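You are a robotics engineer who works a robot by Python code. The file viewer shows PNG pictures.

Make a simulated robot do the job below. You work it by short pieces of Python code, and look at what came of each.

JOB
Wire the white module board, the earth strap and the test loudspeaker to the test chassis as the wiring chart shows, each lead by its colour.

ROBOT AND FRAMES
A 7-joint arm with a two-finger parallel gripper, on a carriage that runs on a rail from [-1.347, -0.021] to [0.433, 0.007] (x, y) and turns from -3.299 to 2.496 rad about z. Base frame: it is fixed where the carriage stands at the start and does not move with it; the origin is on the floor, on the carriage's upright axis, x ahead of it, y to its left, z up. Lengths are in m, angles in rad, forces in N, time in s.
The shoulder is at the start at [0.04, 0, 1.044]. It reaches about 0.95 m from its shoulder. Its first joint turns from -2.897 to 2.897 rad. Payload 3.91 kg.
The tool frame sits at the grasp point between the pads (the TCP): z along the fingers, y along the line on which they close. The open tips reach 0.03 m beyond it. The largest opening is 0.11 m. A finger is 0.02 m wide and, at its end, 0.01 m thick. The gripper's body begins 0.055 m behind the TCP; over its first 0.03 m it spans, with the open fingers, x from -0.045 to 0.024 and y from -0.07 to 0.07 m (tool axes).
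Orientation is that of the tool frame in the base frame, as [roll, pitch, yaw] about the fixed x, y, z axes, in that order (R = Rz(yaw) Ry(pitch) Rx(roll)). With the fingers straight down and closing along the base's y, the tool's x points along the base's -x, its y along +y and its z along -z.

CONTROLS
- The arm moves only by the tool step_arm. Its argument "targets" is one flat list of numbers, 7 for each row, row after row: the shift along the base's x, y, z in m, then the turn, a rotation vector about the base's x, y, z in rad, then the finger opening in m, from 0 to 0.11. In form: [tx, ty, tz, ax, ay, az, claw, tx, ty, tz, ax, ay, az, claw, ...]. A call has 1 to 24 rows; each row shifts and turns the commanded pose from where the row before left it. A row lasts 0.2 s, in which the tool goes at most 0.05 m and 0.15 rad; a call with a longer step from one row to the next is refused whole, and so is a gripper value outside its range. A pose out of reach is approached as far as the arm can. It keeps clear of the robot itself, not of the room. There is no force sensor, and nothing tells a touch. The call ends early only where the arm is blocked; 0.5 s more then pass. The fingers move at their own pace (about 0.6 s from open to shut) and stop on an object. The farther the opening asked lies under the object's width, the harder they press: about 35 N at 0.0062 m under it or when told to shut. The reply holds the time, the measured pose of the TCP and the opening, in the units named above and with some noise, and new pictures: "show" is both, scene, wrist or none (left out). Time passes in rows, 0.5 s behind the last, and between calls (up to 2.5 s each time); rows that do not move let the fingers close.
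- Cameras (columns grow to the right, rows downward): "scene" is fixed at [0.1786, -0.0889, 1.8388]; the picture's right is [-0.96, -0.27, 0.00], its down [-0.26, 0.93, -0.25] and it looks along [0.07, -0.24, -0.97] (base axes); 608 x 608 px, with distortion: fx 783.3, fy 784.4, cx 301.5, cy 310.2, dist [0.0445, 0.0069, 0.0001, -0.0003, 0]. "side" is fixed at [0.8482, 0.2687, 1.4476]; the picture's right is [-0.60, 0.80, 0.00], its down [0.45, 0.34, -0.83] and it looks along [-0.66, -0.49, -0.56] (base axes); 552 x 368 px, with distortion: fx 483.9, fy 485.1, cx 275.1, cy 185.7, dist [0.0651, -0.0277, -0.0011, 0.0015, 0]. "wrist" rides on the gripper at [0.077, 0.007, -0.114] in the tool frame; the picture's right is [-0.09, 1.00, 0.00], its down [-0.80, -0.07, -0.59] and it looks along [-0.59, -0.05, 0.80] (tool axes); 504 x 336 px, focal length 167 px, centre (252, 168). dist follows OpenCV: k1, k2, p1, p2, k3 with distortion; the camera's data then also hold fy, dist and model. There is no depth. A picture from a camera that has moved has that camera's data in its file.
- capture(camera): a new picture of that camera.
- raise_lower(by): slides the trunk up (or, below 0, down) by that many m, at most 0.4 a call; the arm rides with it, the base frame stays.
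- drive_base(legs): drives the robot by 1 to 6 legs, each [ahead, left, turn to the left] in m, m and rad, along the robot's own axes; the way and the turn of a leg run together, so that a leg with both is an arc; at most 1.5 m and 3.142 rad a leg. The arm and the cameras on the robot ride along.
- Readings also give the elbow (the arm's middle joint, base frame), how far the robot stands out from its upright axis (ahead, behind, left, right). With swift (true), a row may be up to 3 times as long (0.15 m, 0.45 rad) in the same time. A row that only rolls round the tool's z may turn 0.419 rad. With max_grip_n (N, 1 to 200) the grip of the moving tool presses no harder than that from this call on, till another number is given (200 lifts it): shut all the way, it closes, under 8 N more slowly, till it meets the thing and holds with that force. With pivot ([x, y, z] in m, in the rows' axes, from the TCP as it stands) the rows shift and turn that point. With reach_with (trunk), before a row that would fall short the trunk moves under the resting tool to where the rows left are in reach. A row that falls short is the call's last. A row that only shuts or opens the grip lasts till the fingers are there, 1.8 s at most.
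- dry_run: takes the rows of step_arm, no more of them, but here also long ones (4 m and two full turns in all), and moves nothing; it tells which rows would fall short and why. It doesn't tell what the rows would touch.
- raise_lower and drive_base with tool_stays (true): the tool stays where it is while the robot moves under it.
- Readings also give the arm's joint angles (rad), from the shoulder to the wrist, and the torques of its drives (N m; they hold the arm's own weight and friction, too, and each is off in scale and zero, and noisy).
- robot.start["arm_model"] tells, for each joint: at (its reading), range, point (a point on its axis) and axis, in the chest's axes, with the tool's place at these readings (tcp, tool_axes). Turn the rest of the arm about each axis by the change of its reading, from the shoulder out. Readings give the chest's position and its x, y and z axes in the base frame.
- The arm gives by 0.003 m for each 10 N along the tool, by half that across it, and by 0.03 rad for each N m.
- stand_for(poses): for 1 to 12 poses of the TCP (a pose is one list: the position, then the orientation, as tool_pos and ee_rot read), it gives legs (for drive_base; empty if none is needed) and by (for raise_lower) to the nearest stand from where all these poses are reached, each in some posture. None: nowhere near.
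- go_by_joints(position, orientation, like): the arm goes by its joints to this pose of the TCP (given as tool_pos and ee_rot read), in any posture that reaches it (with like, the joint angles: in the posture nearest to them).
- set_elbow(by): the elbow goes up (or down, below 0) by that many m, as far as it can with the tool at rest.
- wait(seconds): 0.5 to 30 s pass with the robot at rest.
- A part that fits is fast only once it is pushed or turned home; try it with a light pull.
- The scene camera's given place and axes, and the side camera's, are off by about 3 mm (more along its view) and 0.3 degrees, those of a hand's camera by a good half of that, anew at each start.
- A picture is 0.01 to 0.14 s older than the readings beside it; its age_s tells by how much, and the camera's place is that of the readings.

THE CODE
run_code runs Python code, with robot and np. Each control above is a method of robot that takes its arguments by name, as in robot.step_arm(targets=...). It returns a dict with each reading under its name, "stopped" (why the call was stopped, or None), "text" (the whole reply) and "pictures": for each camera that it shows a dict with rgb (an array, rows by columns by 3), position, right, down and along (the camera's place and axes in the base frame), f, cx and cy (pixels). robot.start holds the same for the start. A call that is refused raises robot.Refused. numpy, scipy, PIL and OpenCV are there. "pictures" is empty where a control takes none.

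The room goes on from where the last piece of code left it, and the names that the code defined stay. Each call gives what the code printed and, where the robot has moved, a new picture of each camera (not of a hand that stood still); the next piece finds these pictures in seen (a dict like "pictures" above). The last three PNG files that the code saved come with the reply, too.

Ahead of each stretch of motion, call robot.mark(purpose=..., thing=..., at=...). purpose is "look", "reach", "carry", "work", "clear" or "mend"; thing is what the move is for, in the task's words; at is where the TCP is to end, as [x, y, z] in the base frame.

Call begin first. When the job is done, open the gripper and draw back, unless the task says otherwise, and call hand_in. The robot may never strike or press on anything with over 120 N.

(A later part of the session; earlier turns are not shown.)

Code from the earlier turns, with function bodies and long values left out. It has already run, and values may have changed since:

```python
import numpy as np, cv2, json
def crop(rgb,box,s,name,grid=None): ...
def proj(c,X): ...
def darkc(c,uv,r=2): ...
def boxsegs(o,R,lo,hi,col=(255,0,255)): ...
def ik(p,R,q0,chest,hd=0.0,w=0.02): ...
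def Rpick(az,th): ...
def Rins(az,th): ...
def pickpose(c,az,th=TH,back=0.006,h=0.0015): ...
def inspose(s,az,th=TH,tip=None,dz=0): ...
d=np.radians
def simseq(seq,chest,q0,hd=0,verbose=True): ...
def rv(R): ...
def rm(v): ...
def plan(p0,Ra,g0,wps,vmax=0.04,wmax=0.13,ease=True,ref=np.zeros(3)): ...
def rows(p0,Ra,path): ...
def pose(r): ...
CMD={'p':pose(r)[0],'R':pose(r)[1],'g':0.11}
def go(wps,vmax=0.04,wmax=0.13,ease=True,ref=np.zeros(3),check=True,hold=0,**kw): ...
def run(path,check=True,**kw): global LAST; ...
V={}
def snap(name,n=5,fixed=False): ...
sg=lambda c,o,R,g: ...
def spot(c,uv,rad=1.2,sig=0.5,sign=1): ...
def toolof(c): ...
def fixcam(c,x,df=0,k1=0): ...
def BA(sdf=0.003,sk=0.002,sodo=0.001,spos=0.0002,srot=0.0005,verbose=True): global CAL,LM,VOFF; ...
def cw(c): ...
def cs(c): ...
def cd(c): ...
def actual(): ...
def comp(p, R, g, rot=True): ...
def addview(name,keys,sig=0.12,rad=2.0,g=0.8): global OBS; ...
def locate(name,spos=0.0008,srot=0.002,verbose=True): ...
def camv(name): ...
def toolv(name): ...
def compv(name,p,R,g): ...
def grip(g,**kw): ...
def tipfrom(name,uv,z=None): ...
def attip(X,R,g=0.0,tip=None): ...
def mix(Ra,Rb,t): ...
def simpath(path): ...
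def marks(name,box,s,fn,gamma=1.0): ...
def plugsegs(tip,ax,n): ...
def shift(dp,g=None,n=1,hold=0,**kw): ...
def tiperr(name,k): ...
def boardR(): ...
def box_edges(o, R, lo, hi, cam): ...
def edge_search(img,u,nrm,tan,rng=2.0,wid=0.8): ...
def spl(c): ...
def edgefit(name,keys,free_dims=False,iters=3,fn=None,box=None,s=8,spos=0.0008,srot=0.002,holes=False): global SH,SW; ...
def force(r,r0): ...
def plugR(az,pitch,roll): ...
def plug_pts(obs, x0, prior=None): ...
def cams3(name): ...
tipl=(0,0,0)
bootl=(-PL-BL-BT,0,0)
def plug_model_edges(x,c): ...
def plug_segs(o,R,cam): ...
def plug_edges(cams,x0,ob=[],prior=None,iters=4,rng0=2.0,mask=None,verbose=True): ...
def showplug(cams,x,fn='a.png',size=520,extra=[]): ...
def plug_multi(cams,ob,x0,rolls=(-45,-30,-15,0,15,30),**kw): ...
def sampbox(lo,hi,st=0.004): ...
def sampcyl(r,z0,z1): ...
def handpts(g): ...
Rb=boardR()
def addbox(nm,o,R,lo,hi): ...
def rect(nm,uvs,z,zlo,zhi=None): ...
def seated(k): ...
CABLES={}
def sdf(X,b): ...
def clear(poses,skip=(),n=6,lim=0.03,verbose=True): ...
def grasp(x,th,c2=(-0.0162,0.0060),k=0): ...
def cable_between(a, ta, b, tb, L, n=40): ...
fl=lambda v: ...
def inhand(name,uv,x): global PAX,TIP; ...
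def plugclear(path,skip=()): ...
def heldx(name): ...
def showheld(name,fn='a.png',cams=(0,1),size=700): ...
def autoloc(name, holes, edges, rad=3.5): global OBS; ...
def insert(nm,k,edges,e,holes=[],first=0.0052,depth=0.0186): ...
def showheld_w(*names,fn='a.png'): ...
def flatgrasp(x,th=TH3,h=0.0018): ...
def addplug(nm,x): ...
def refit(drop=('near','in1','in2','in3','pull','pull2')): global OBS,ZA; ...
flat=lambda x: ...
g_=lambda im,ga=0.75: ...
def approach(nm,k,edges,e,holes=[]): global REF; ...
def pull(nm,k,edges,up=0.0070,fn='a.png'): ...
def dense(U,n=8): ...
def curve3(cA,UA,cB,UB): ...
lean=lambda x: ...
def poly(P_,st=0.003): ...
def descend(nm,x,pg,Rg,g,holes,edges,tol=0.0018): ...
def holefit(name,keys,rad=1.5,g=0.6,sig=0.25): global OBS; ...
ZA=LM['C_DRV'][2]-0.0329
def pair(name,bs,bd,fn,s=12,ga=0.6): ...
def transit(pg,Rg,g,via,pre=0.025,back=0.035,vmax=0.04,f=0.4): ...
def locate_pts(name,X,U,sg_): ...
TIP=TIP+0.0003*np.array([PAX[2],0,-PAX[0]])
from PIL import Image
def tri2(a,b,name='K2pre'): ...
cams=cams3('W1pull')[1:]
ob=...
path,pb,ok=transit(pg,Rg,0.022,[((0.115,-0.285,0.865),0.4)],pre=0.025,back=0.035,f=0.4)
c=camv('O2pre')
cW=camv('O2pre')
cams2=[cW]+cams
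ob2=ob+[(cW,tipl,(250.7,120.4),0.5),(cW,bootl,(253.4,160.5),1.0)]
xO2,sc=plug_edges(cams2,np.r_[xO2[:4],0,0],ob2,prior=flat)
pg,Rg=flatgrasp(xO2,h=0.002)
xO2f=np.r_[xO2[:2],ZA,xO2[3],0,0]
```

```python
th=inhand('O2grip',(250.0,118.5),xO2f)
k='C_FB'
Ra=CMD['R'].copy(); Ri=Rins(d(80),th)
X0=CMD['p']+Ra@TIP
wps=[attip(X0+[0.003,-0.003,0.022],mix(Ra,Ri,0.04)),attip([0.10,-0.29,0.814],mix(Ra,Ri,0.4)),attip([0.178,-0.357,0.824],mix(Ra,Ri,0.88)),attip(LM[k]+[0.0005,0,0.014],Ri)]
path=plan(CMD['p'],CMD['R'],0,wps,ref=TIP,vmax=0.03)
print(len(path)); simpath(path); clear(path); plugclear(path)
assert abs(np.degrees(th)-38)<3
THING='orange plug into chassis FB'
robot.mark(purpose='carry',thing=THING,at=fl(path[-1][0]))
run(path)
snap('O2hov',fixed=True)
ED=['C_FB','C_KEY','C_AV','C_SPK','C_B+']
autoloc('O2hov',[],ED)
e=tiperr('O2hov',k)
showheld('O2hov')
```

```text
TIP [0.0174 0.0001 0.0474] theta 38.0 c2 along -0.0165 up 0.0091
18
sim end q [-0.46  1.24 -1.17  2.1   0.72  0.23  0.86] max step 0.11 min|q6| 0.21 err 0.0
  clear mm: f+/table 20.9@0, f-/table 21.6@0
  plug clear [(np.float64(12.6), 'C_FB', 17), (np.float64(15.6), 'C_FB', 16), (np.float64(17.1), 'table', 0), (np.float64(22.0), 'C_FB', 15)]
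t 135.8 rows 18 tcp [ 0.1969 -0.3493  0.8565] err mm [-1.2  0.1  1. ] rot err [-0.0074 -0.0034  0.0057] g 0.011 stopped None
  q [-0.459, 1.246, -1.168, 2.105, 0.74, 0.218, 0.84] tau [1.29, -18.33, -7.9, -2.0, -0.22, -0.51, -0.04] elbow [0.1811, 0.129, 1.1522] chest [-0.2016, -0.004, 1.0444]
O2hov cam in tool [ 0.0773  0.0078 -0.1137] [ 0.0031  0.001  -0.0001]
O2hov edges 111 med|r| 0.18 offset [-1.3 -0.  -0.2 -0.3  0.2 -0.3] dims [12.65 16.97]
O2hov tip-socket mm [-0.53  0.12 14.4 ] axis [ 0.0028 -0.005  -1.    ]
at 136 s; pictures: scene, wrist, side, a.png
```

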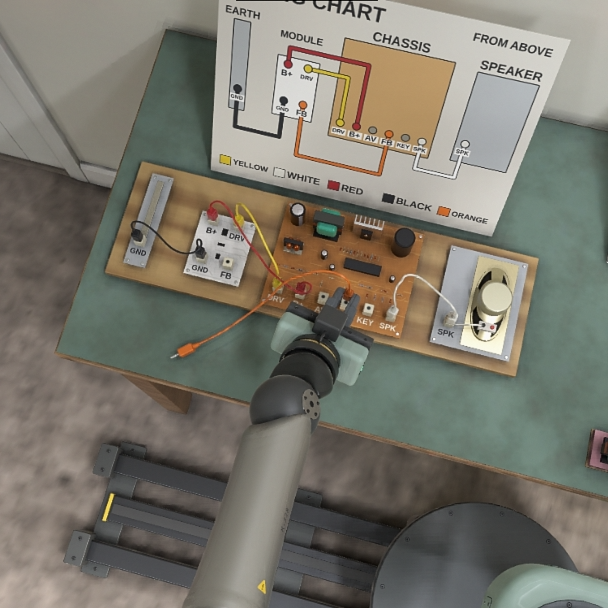

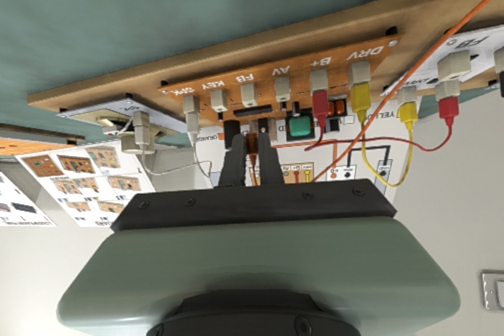

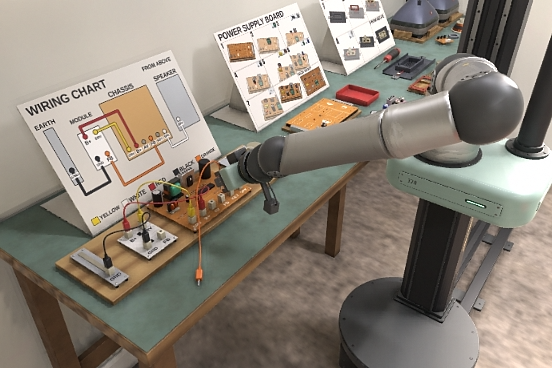

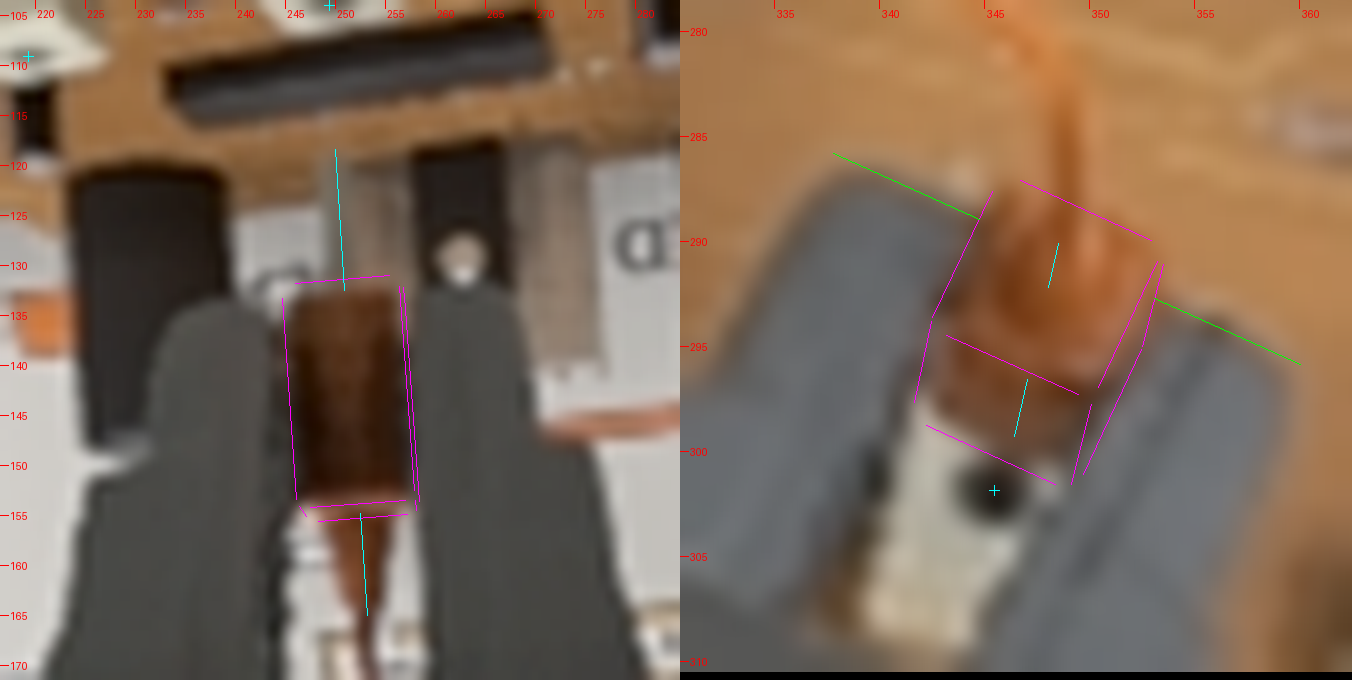

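```python
e=approach('O2',k,ED,e)
showheld('O2near','b.png')
if np.linalg.norm(e[:2])<0.0012:
    insert('O2',k,ED[1:],e,depth=0.0193)
```

```text
t 136.6 rows 2 tcp [ 0.1982 -0.3494  0.8434] err mm [-0.4  0.2 -0.2] rot err [-0.0051 -0.002   0.0074] g 0.011 stopped None
  q [-0.447, 1.265, -1.143, 2.094, 0.75, 0.206, 0.85] tau [0.56, -18.6, -8.38, -2.17, -0.09, -0.36, -0.04] elbow [0.1841, 0.1209, 1.1453] chest [-0.2015, -0.004, 1.0444]
O2near cam in tool [ 0.0769  0.0075 -0.1142] [0.0033 0.0009 0.0019]
O2near edges 106 med|r| 0.15 offset [-1.2  0.1  0.8  0.5 -0.   1.7] dims [12.59 16.99]
O2near tip-socket mm [ 0.06 -0.7   2.04] axis [ 0.0006 -0.0033 -1.    ]
t 137.9 rows 3 tcp [ 0.197  -0.3484  0.8361] err mm [-1.6  0.5 -0.2] rot err [-0.01   -0.0011  0.0004] g 0.011 stopped None
  q [-0.449, 1.286, -1.136, 2.089, 0.759, 0.206, 0.864] tau [-0.14, -17.58, -6.32, -1.25, 0.05, 0.47, -0.04] elbow [0.1824, 0.1271, 1.1372] chest [-0.2014, -0.0041, 1.0445]
force on the thing N [-1.   2.3 -3. ]
O2in1 cam in tool [ 0.0764  0.0089 -0.1145] [ 0.0026  0.0007 -0.0007]
O2in1 edges 85 med|r| 0.21 offset [-1.3  0.2  0.6  0.6 -0.1  1.7] dims [12.51 16.83]
O2in1 tip-socket mm [ 0.22  0.   -4.4 ] axis [-0.002  -0.0083 -1.    ]
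t 139.0 rows 5 tcp [ 0.1972 -0.3493  0.8275] err mm [-1.4 -0.4  5.3] rot err [-0.0136  0.002  -0.0028] g 0.011 stopped None
  q [-0.443, 1.312, -1.124, 2.075, 0.768, 0.208, 0.878] tau [0.12, -15.74, -2.43, -2.92, 0.52, 0.71, 0.09] elbow [0.1873, 0.1278, 1.126] chest [-0.202, -0.0035, 1.0446]
force on the thing N [  2.   -2.  -14.2]
O2in2 cam in tool [ 0.0766  0.0087 -0.1146] [ 0.0023 -0.0001  0.0006]
O2in2 edges 89 med|r| 0.25 offset [-1.2  1.5  0.1  0.2  0.9 -3.8] dims [12.53 17.05]
O2in2 tip-socket mm [  0.27  -0.33 -11.66] axis [ 0.0014 -0.0137 -0.9999]
at 139 s; pictures: scene, wrist, side, b.png, a.png
```

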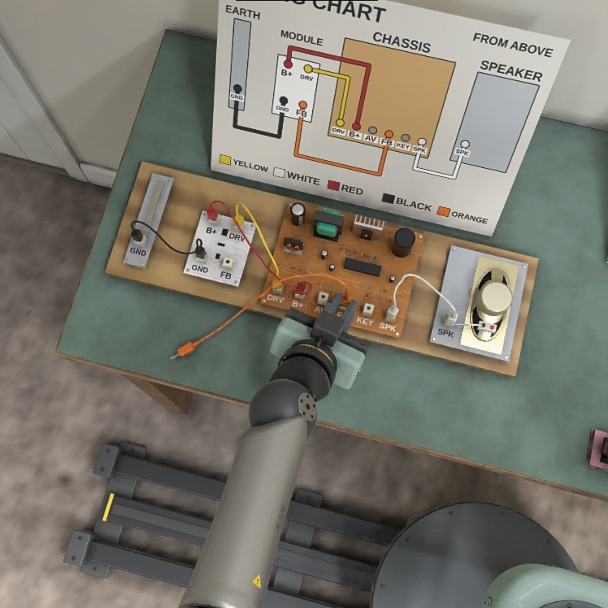

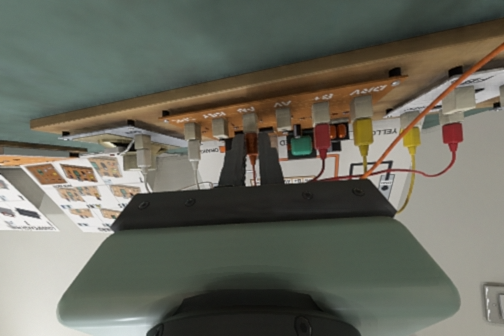

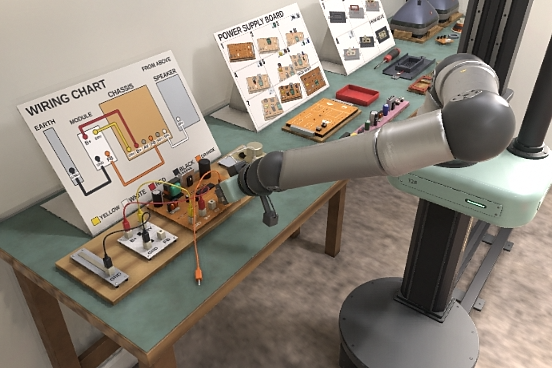

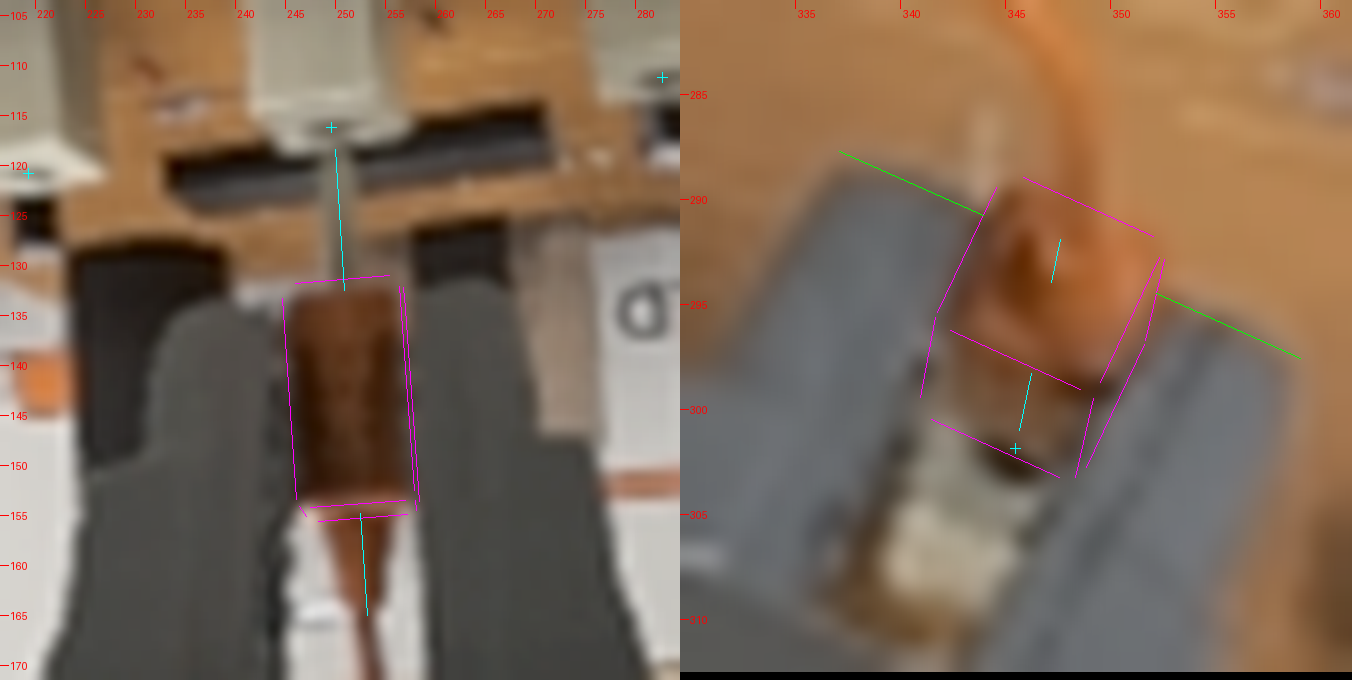

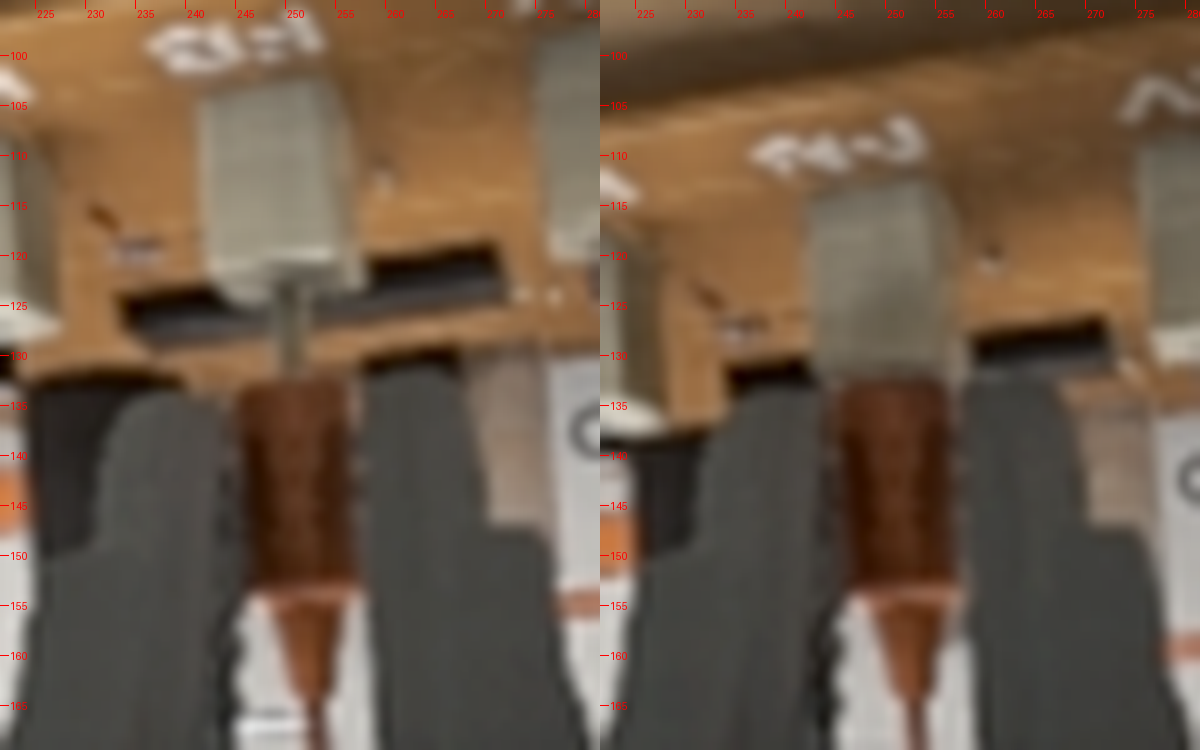

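```python
snap('O2in3',n=8)
autoloc('O2in3',[],['C_FB','C_KEY','C_AV','C_SPK','C_B+','C_DRV']); tiperr('O2in3',k)
autoloc('O2in3',[],['C_KEY','C_AV','C_SPK','C_B+','C_DRV']); tiperr('O2in3',k)
ims=[]
for n in ['O2in3','W1in2','K2in2','K1in2']:
    crop(g_(V[n]['rgb'],0.6),(235,105,265,160),12,'t.png',grid=5); ims.append(Image.open('t.png').copy())
W=Image.new('RGB',(sum(i.width for i in ims),ims[0].height)); x=0
for i in ims: W.paste(i,(x,0)); x+=i.width
W.save('a.png')
import os; os.remove('t.png')
```

```text
O2in3 cam in tool [ 0.0766  0.0087 -0.1146] [ 0.0023 -0.0001  0.0006]
O2in3 edges 138 med|r| 0.24 offset [-1.2  1.7 -0.1  0.3  0.2 -0.9] dims [12.49 16.88]
O2in3 tip-socket mm [  0.25  -0.18 -11.47] axis [-0.0015 -0.0131 -0.9999]
O2in3 edges 117 med|r| 0.23 offset [-1.1  1.7 -0.1  0.5  0.6 -0.6] dims [12.49 16.82]
O2in3 tip-socket mm [  0.28  -0.22 -11.42] axis [-0.0018 -0.0132 -0.9999]
at 139 s; pictures: a.png
```

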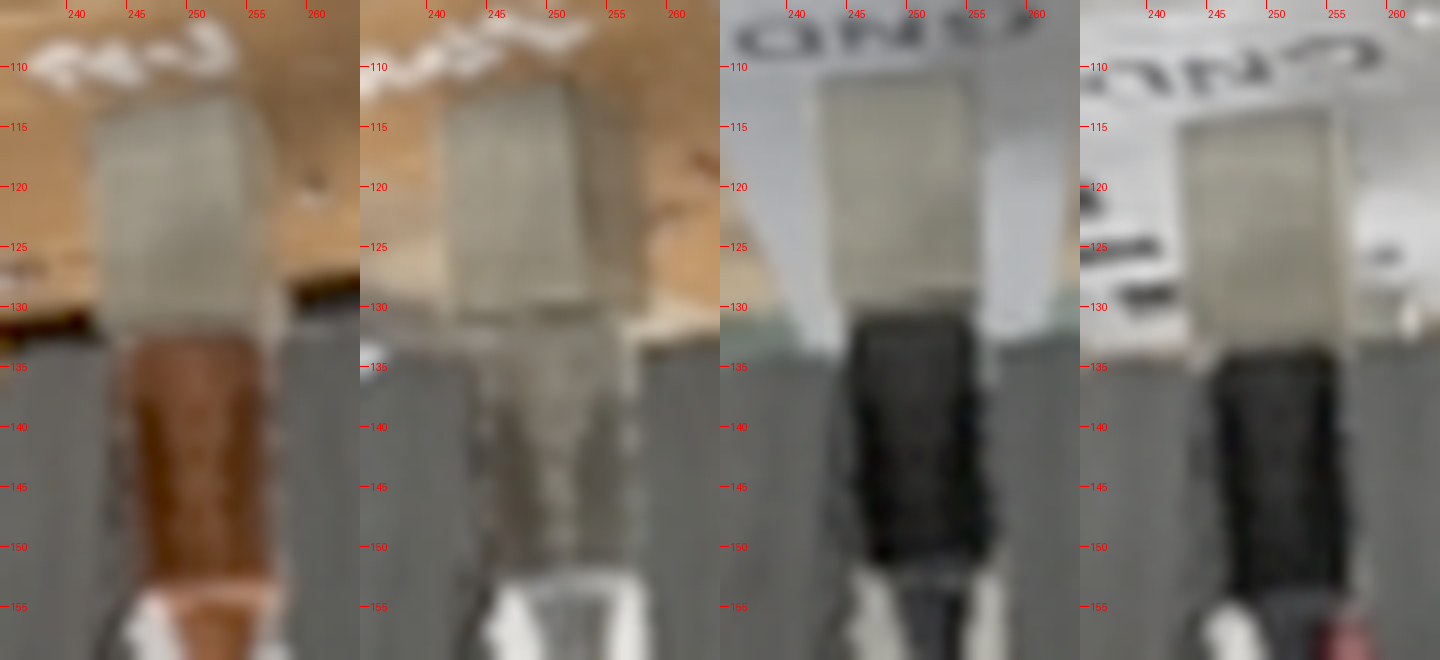

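```python
c=camv('O2in3')
segs=[]
for kk in ['C_FB','C_KEY','C_AV','C_SPK','C_B+']:
    o=LM[kk]; h=0.0063
    P_=[o+Rb@np.array([sx*h,sy*h,z]) for z in (0,-0.017) for sx,sy in ((-1,1),(1,1),(1,-1),(-1,-1))]
    for a,b in ((0,1),(4,5),(0,4),(1,5),(1,2),(0,3)): segs.append((P_[a],P_[b]))
from PIL import ImageDraw
box=(180,90,340,160); s=9
crop(g_(V['O2in3']['rgb'],0.6),box,s,'a.png',grid=10)
im=Image.open('a.png'); dr=ImageDraw.Draw(im)
for a,b in segs:
    ua=np.ravel(proj(c,a)); ub=np.ravel(proj(c,b))
    dr.line([((ua[0]+0.5-box[0])*s,(ua[1]+0.5-box[1])*s),((ub[0]+0.5-box[0])*s,(ub[1]+0.5-box[1])*s)],fill=(255,0,255))
im.save('a.png')
print(VOFF['O2in3'], VOFF['O2in1'])
```

```text
[-0.00105725  0.00169171 -0.00005445  0.00047765  0.0005799  -0.0005576 ] [-0.0012775   0.00022386  0.00057501  0.00058389 -0.00009995  0.00169454]
at 139 s; pictures: a.png
```

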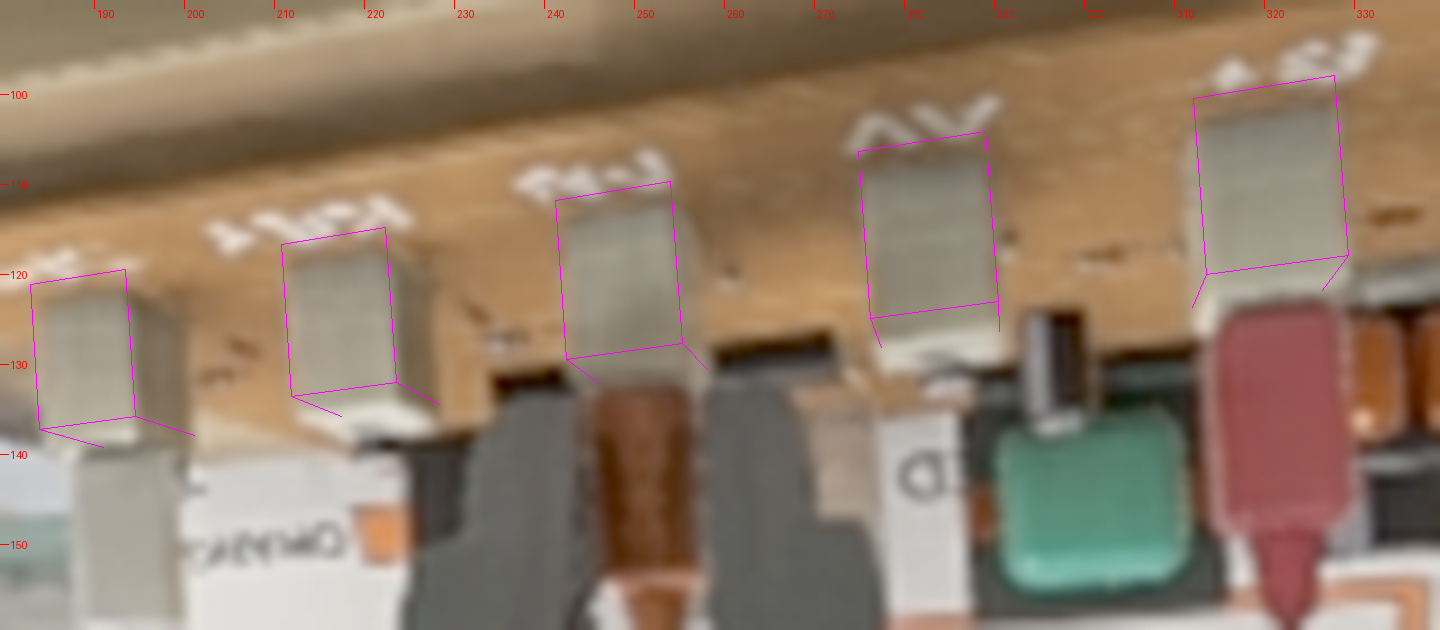

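```python
pull('O2',k,ED[1:],up=0.0072)
pair('O2pull',(160,330,210,370),(180,255,220,295),'b.png')
```

```text
t 139.8 rows 2 tcp [ 0.1974 -0.3504  0.8285] err mm [-1.2 -1.5 -0.9] rot err [ 0.0027  0.0018 -0.0041] g 0.011 stopped None
  q [-0.436, 1.293, -1.121, 2.079, 0.763, 0.208, 0.867] tau [-0.12, -20.48, -10.37, -2.39, -0.11, -1.06, -0.09] elbow [0.1885, 0.1238, 1.1332] chest [-0.2013, -0.0044, 1.0441]
force on the thing N [0.7 1.3 5.6]
O2pull cam in tool [ 0.0782  0.008  -0.1151] [ 0.0003 -0.0018  0.0006]
O2pull edges 89 med|r| 0.28 offset [-0.9  1.9  0.7  0.8  0.6  0.4] dims [12.53 16.78]
O2pull tip-socket mm [  0.28  -0.11 -11.21] axis [-0.0016  0.0011 -1.    ]
at 140 s; pictures: scene, wrist, side, a.png, b.png
```

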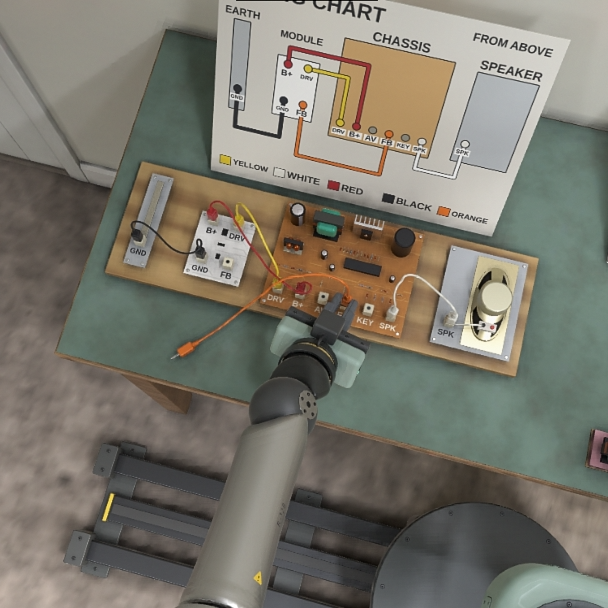

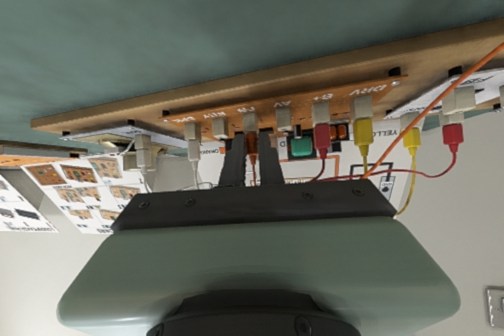

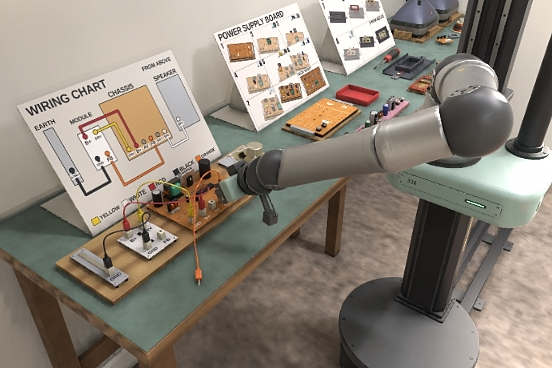

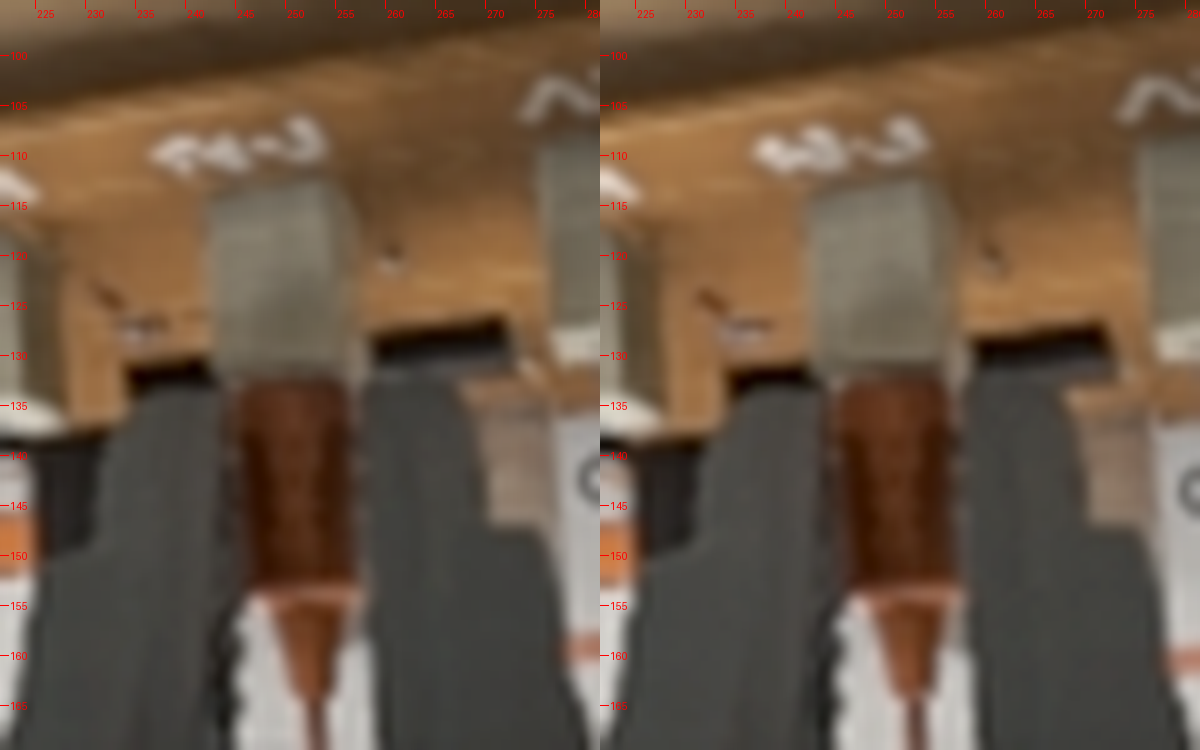

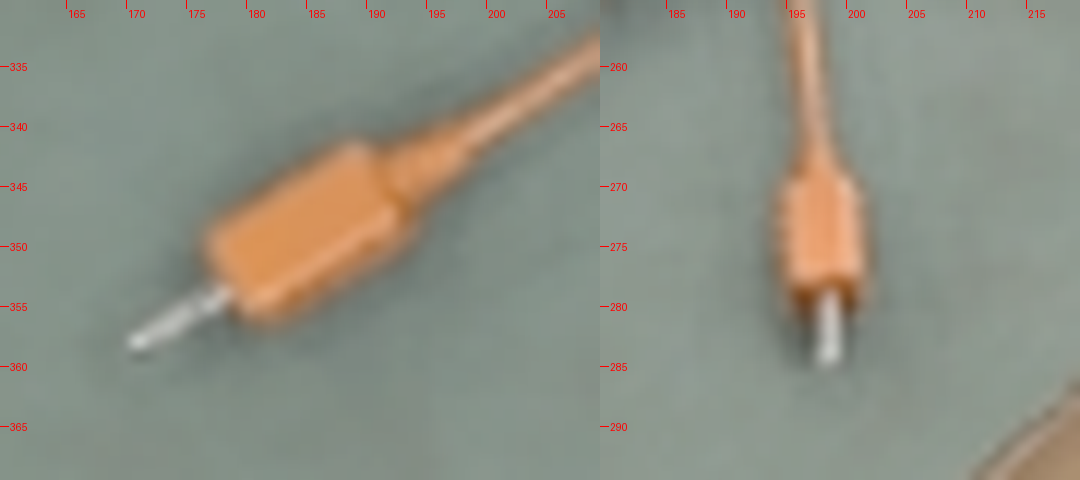

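```python
cams=cams3('O2pull')[1:]
ob=[(cams[0],tipl,(170.3,358.2),0.5),(cams[0],bootl,(198.3,341.3),0.8),(cams[1],tipl,(198.6,284.7),0.6),(cams[1],bootl,(197.6,266.3),1.2)]
x1=plug_pts(ob,np.array([0.408,-0.245,ZA,d(45),d(8),0]),lean)
xO1=plug_multi(cams,ob,x1,rolls=(-45,-30,-15,0,15,30),prior=lean,rng0=2)
showplug(cams,xO1,'a.png')
pair('O2pull',(165,255,365,365),(150,155,230,290),'b.png',s=5)
```

```text
pts fit [ 0.4072 -0.2427  0.7615] [45.  12.3  0. ] res [ 0.8  0.1  0.3 -0.2 -0.6  2.2 -0.  -0.3 -0.   0.1  0.   0.9]
pts fit [ 0.4071 -0.2418  0.7652] [45.9  7.3  0. ] res [-0.2  0.3  0.5 -0.3 -0.2  0.1 -0.  -0.3  0.  -0.2  0. ]
edge fit tip [ 0.407  -0.2427  0.7634] az,pitch,roll [45.3 15.  -8. ] n 47 score 18.6 sd [0.4 0.5 1. ] [1.1 2.9 1.7]
edge fit tip [ 0.4071 -0.2427  0.7633] az,pitch,roll [ 46.   13.8 -18. ] n 46 score 12.8 sd [0.4 0.5 1.1] [1.1 3.  1.8]
edge fit tip [ 0.4072 -0.2427  0.7631] az,pitch,roll [ 46.2  13.  -18. ] n 46 score 14.9 sd [0.4 0.5 1.1] [1.1 2.8 1.8]
edge fit tip [ 0.407  -0.2427  0.7635] az,pitch,roll [45.3 15.2 -7.8] n 47 score 19.7 sd [0.4 0.5 1. ] [1.1 2.9 1.7]
edge fit tip [ 0.4069 -0.2424  0.7625] az,pitch,roll [45.3 12.4 -4.6] n 45 score 26.2 sd [0.4 0.4 1. ] [1.  2.6 2.2]
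edge fit tip [ 0.4069 -0.2424  0.7625] az,pitch,roll [45.3 12.4 -4.6] n 45 score 25.5 sd [0.4 0.4 1. ] [1.  2.6 2.2]
at 140 s; pictures: a.png, b.png
```

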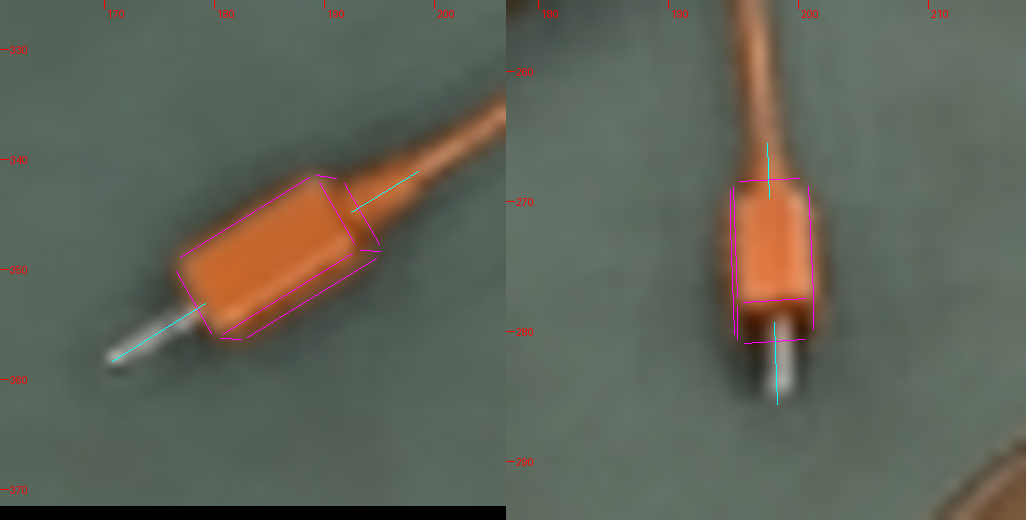

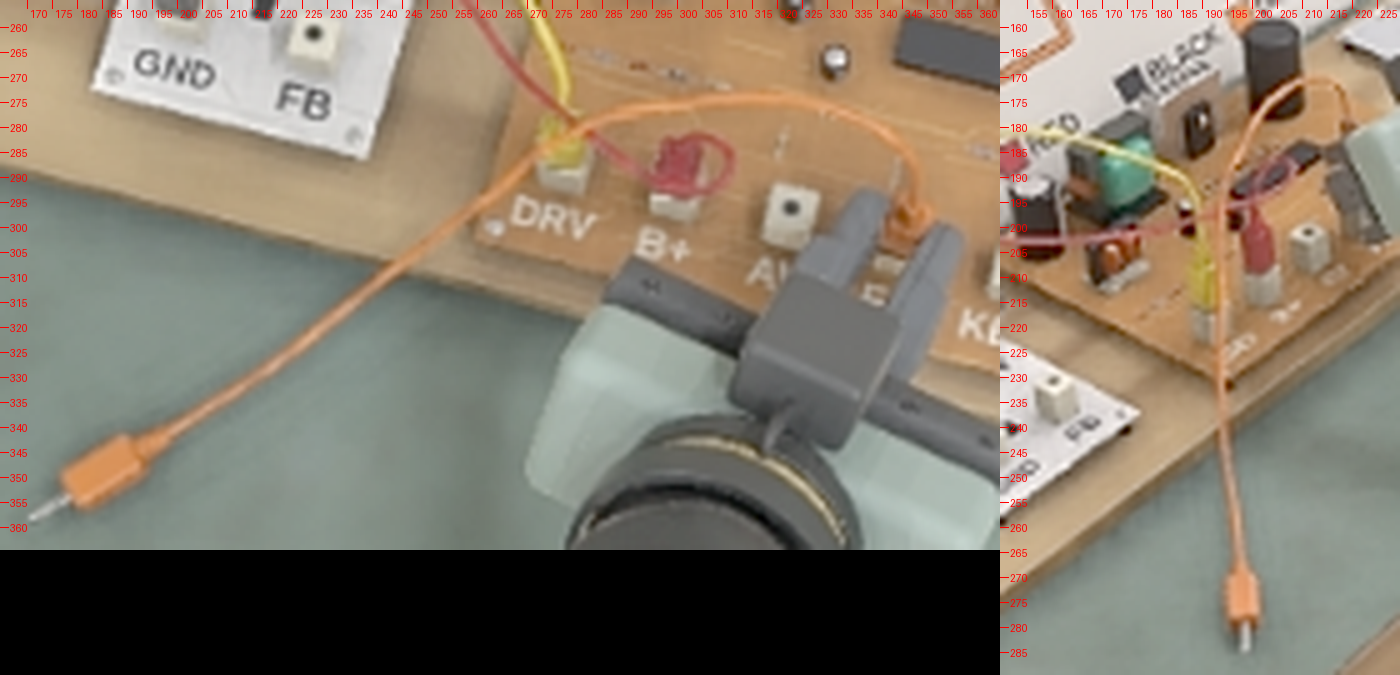

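```python
cS,cD=cams
sp=np.array([(198.3,341.3),(220,328),(240,311),(260,295),(277,282),(295,276.5),(315,274),(332,277.5),(344,285),(348,293)],float)
dp=poly(np.c_[np.array([(197.8,270),(197.6,266),(196,250),(194.5,235),(194,215),(194,200),(196,188),(200,178),(207,172),(213,170.5),(218,173),(220,179)],float),np.zeros(12)],st=0.2)[:,:2]
from scipy.optimize import least_squares
def atz(c,uv,z):
    r=least_squares(lambda X: np.ravel(proj(c,np.array([X[0],X[1],z])))-uv,[0.3,-0.3]); return np.r_[r.x,z]
for uv in sp:
    best=[]
    for z in np.arange(0.762,0.90,0.002):
        X=atz(cS,uv,z); u=np.ravel(proj(cD,X)); best.append((np.min(np.linalg.norm(dp-u,axis=1)),z,X,u))
    best.sort(key=lambda t:t[0])
    good=[b[1] for b in best if b[0]<0.8]
    print(uv,best[0][2].round(3),round(best[0][0],2),best[0][3].round(0),(round(min(good),3),round(max(good),3)) if good else None)
for t_ in (38,33):
    pg,Rg=grasp(xO1,d(t_),(-0.0166,0.0078)); print(pg); clear([(pg,Rg,0.022)],lim=0.04)
```

```text
[198.3 341.3] [ 0.376 -0.274  0.772] 0.05 [198. 266.] (np.float64(0.764), np.float64(0.778))
[220. 328.] [ 0.352 -0.3    0.772] 0.11 [197. 254.] (np.float64(0.766), np.float64(0.776))
[240. 311.] [ 0.329 -0.326  0.794] 0.08 [194. 235.] (np.float64(0.788), np.float64(0.802))
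[260. 295.] [ 0.305 -0.347  0.826] 0.11 [194. 213.] (np.float64(0.818), np.float64(0.834))
[277. 282.] [ 0.283 -0.358  0.872] 0.15 [196. 189.] (np.float64(0.844), np.float64(0.892))
[295.  276.5] [ 0.267 -0.384  0.826] 0.07 [194. 198.] (np.float64(0.816), np.float64(0.882))
[315. 274.] [ 0.239 -0.38   0.874] 0.07 [202. 175.] (np.float64(0.762), np.float64(0.876))
[332.  277.5] [ 0.217 -0.382  0.872] 0.24 [209. 171.] (np.float64(0.87), np.float64(0.872))
[344. 285.] [ 0.2   -0.379  0.864] 0.07 [216. 171.] (np.float64(0.862), np.float64(0.866))
[348. 293.] [ 0.192 -0.375  0.848] 0.1 [220. 176.] (np.float64(0.842), np.float64(0.852))
[ 0.37980455 -0.26694776  0.7963411 ]
  clear mm: f-/table 4.2@0, f+/table 6.7@0, body/plug@M_GND 38.3@0
[ 0.3811307  -0.26535552  0.79816227]
  clear mm: f-/table 5.8@0, f+/table 8.3@0
at 140 s; pictures: none, as the robot has not moved
```

```python
CABLES['orange']=poly([(0.376,-0.274,0.772),(0.352,-0.30,0.779),(0.329,-0.325,0.795),(0.305,-0.347,0.826),(0.285,-0.363,0.855),(0.265,-0.373,0.868),(0.239,-0.38,0.874),(0.217,-0.382,0.872),(0.2,-0.379,0.864),(0.192,-0.375,0.848),(0.1925,-0.3757,0.83)])
pg,Rg=grasp(xO1,d(38),(-0.0166,0.0078)); clear([(pg,Rg,0.022)],lim=0.04)
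path,pb,ok=transit(pg,Rg,0.022,[((0.25,-0.285,0.862),0.35),((0.34,-0.27,0.845),0.85)],pre=0.025,back=0.035,f=1.0)
dn=plan(path[-1][0],path[-1][1],0.022,[(pg,Rg,0.022)])
X0=pg+Rg@TIP
orc=CABLES.pop('orange')
for az in [70,80,90]:
    Ri=Rins(d(az),d(38)); Ra=Rg
    wps=[attip(X0+[-0.001,-0.003,0.022],mix(Ra,Ri,0.05)),attip([0.39,-0.29,0.812],mix(Ra,Ri,0.5)),attip([0.37,-0.365,0.822],mix(Ra,Ri,0.93)),attip(LM['M_FB']+[0.0005,0,0.014],Ri)]
    p2=plan(pg,Rg,0,wps,ref=TIP,vmax=0.03)
    print(az,len(p2)); simpath(list(path)+list(dn)+list(p2)); clear(p2); plugclear(p2)
CABLES['orange']=orc
```

```text
clear mm: f-/table 4.2@0, f+/table 6.7@0, f+/orange 11.7@0, f-/orange 12.1@0, box/orange 31.6@0, body/plug@M_GND 38.3@0
13 rows
  clear mm: f+/plug@C_FB 10.6@0, f-/plug@C_FB 11.5@0, f-/orange 16.0@0, f+/orange 17.3@0, f-/table 26.6@12, f+/C_AV 27.2@0
sim end q [ 0.17  0.97 -0.64  1.62  1.29  0.98  0.83] max step 0.09 min|q6| 0.25 err 0.0
every row is in reach
70 13
sim end q [-0.28  1.48 -1.27  1.33  0.47  0.89  1.36] max step 0.1 min|q6| 0.25 err 0.0
  clear mm: f+/plug@M_GND 11.9@12, f+/black 18.3@12, f-/red 21.5@12, f-/table 22.2@0, f+/table 24.0@0, f+/red 28.7@12
  plug clear [(np.float64(12.6), 'M_FB', 12), (np.float64(15.4), 'table', 0), (np.float64(18.7), 'M_FB', 11), (np.float64(23.1), 'plug@M_GND', 11)]
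80 13
sim end q [-0.34  1.44 -1.25  1.48  0.53  0.67  1.19] max step 0.09 min|q6| 0.25 err 0.0
  clear mm: f+/plug@M_GND 13.9@12, f-/red 19.9@12, f+/black 20.0@12, f-/table 22.6@0, f+/table 24.5@0, f+/red 29.7@12
  plug clear [(np.float64(12.6), 'M_FB', 12), (np.float64(15.8), 'table', 0), (np.float64(18.9), 'M_FB', 11), (np.float64(23.0), 'plug@M_GND', 11)]
90 13
sim end q [-0.37  1.38 -1.2   1.62  0.61  0.45  0.97] max step 0.09 min|q6| 0.25 err 0.0
  clear mm: f+/plug@M_GND 15.6@12, f-/red 18.6@12, f+/black 21.4@12, f-/table 23.1@0, f+/table 25.0@0
  plug clear [(np.float64(12.6), 'M_FB', 12), (np.float64(16.4), 'table', 0), (np.float64(19.2), 'M_FB', 11), (np.float64(23.0), 'plug@M_GND', 11)]
at 140 s; pictures: scene, wrist, side
```

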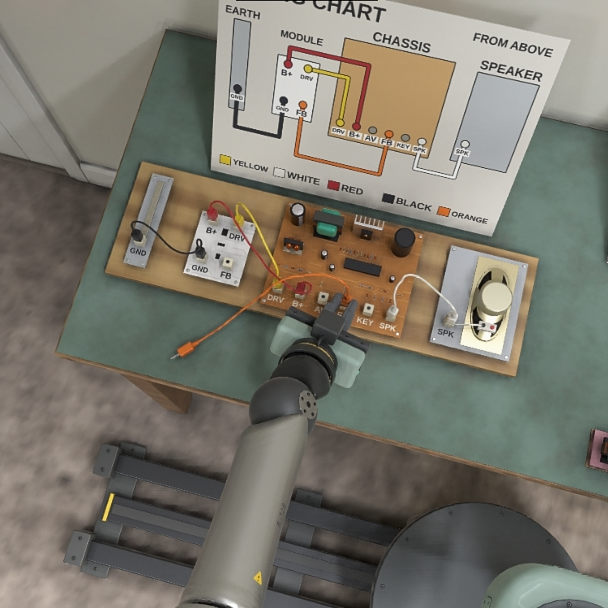

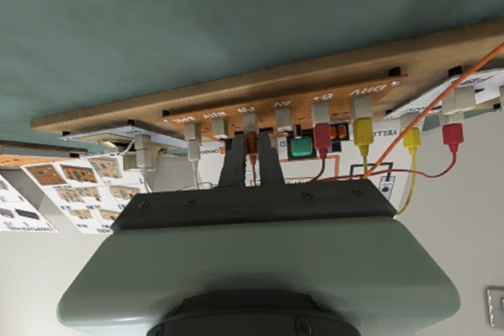

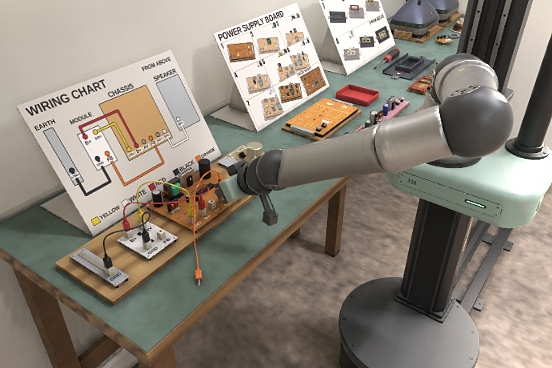

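```python
robot.mark(purpose='clear',thing='orange plug in chassis FB',at=fl(pb))
grip(0.021)
robot.mark(purpose='reach',thing='second orange plug',at=fl(pg))
run(path)
snap('O1pre',fixed=True)
c=camv('O1pre')
for kk in ['M_FB','M_GND','E_GND','C_DRV','M_B+','M_DRV']:
    print(kk,np.ravel(proj(c,LM[kk])).round(0))
showplug(cams3('O1pre'),xO1,'a.png')
```

```text
t 140.3 rows 1 tcp [ 0.1982 -0.3488  0.8292] err mm [-0.4  0.1 -0.2] rot err [0.0036 0.0016 0.0069] g 0.0205 stopped None
  q [-0.438, 1.285, -1.119, 2.084, 0.759, 0.199, 0.86] tau [0.52, -17.5, -8.59, -1.53, -0.13, -0.48, -0.01] elbow [0.1873, 0.1219, 1.1381] chest [-0.2014, -0.004, 1.0445]
t 143.4 rows 13 tcp [ 0.3703 -0.2741  0.8193] err mm [-0.8 -0.6  0.5] rot err [-0.0013 -0.0012 -0.0016] g 0.0238 stopped None
  q [0.168, 0.979, -0.651, 1.623, 1.302, 0.99, 0.826] tau [1.28, -24.11, -3.95, -6.08, 0.5, 0.38, -0.05] elbow [0.1611, -0.0803, 1.2328] chest [-0.2025, -0.0025, 1.0433]
O1pre cam in tool [ 0.0776  0.0074 -0.1128] [ 0.0005  0.     -0.0007]
M_FB [328. 233.]
M_GND [354. 207.]
E_GND [424. 140.]
C_DRV [269. 275.]
M_B+ [390. 239.]
M_DRV [365. 264.]
at 143 s; pictures: scene, wrist, side, a.png
```

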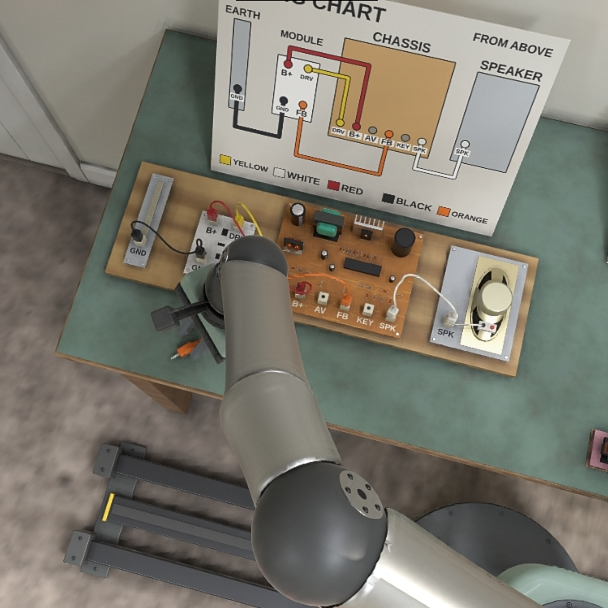

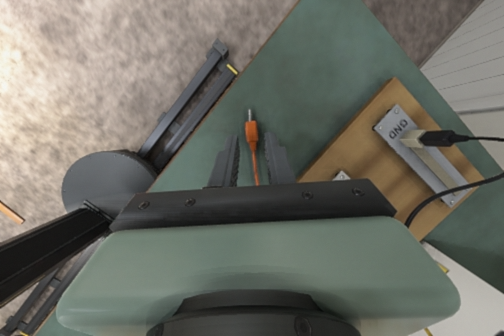

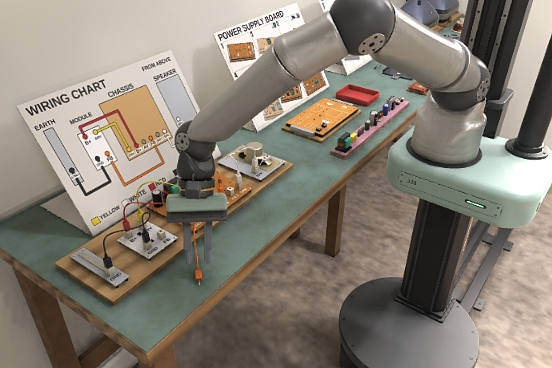

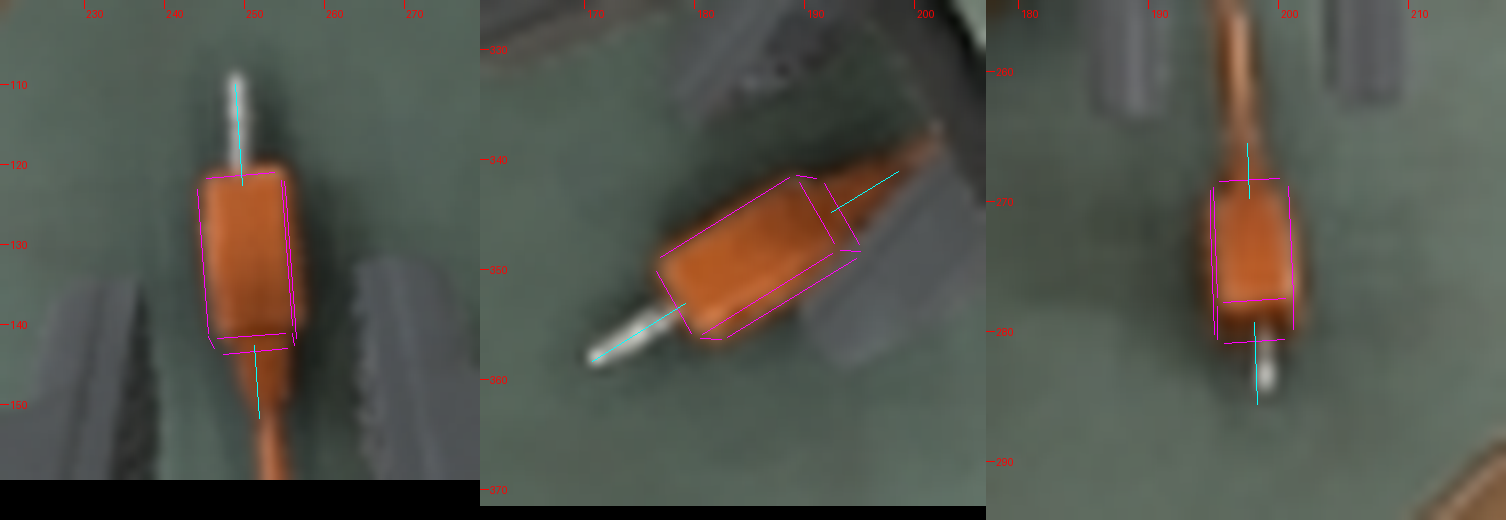

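```python
autoloc('O1pre',[],['E_GND'])
c3=cams3('O1pre')
crop(g_(V['O1pre']['rgb'],0.8),(238,102,266,158),14,'b.png',grid=5)
ob2=[(c3[0],tipl,(249.0,108.4),0.5),(c3[0],bootl,(252.6,150.0),1.0),(c3[1],tipl,(170.4,358.3),0.5),(cams[0],bootl,(198.3,341.3),0.8),(c3[2],tipl,(198.9,284.5),0.6)]
x1=plug_pts(ob2,xO1,lean)
xb=plug_multi([c3[0],cams[0],c3[2]],ob2,x1,rolls=(-15,0,15),prior=lean,rng0=2)
showplug([c3[0],cams[0],c3[2]],xb,'a.png')
```

```text
O1pre edges 20 med|r| 0.14 offset [-0.1  0.8  0.3  0.8  0.3 -0.6] dims [12.4  17.64]
pts fit [ 0.4073 -0.2421  0.7617] [45.8 12.1 -4.6] res [ 0.   0.8 -0.2  0.4  0.2  0.6 -0.1 -0.2 -0.8  2.7  0.  -0.   0.   1.2]
pts fit [ 0.407  -0.2419  0.7651] [45.6 11.8 -4.6] res [-0.4 -0.1 -0.5  0.8 -0.2  0.1 -0.2 -0.6 -0.7  0.4 -0.  -0.  -0. ]
edge fit tip [ 0.407  -0.2423  0.7635] az,pitch,roll [ 46.8  11.1 -10.2] n 81 score 28.8 sd [0.2 0.3 0.9] [0.6 2.1 1.5]
edge fit tip [ 0.4071 -0.2421  0.7628] az,pitch,roll [46.7  9.  -6.2] n 73 score 38.3 sd [0.2 0.3 0.9] [0.6 2.1 1.5]
edge fit tip [ 0.4069 -0.242   0.763 ] az,pitch,roll [46.2 10.2 -1. ] n 78 score 42.2 sd [0.2 0.3 0.9] [0.6 2.2 1.4]
at 143 s; pictures: b.png, a.png
```

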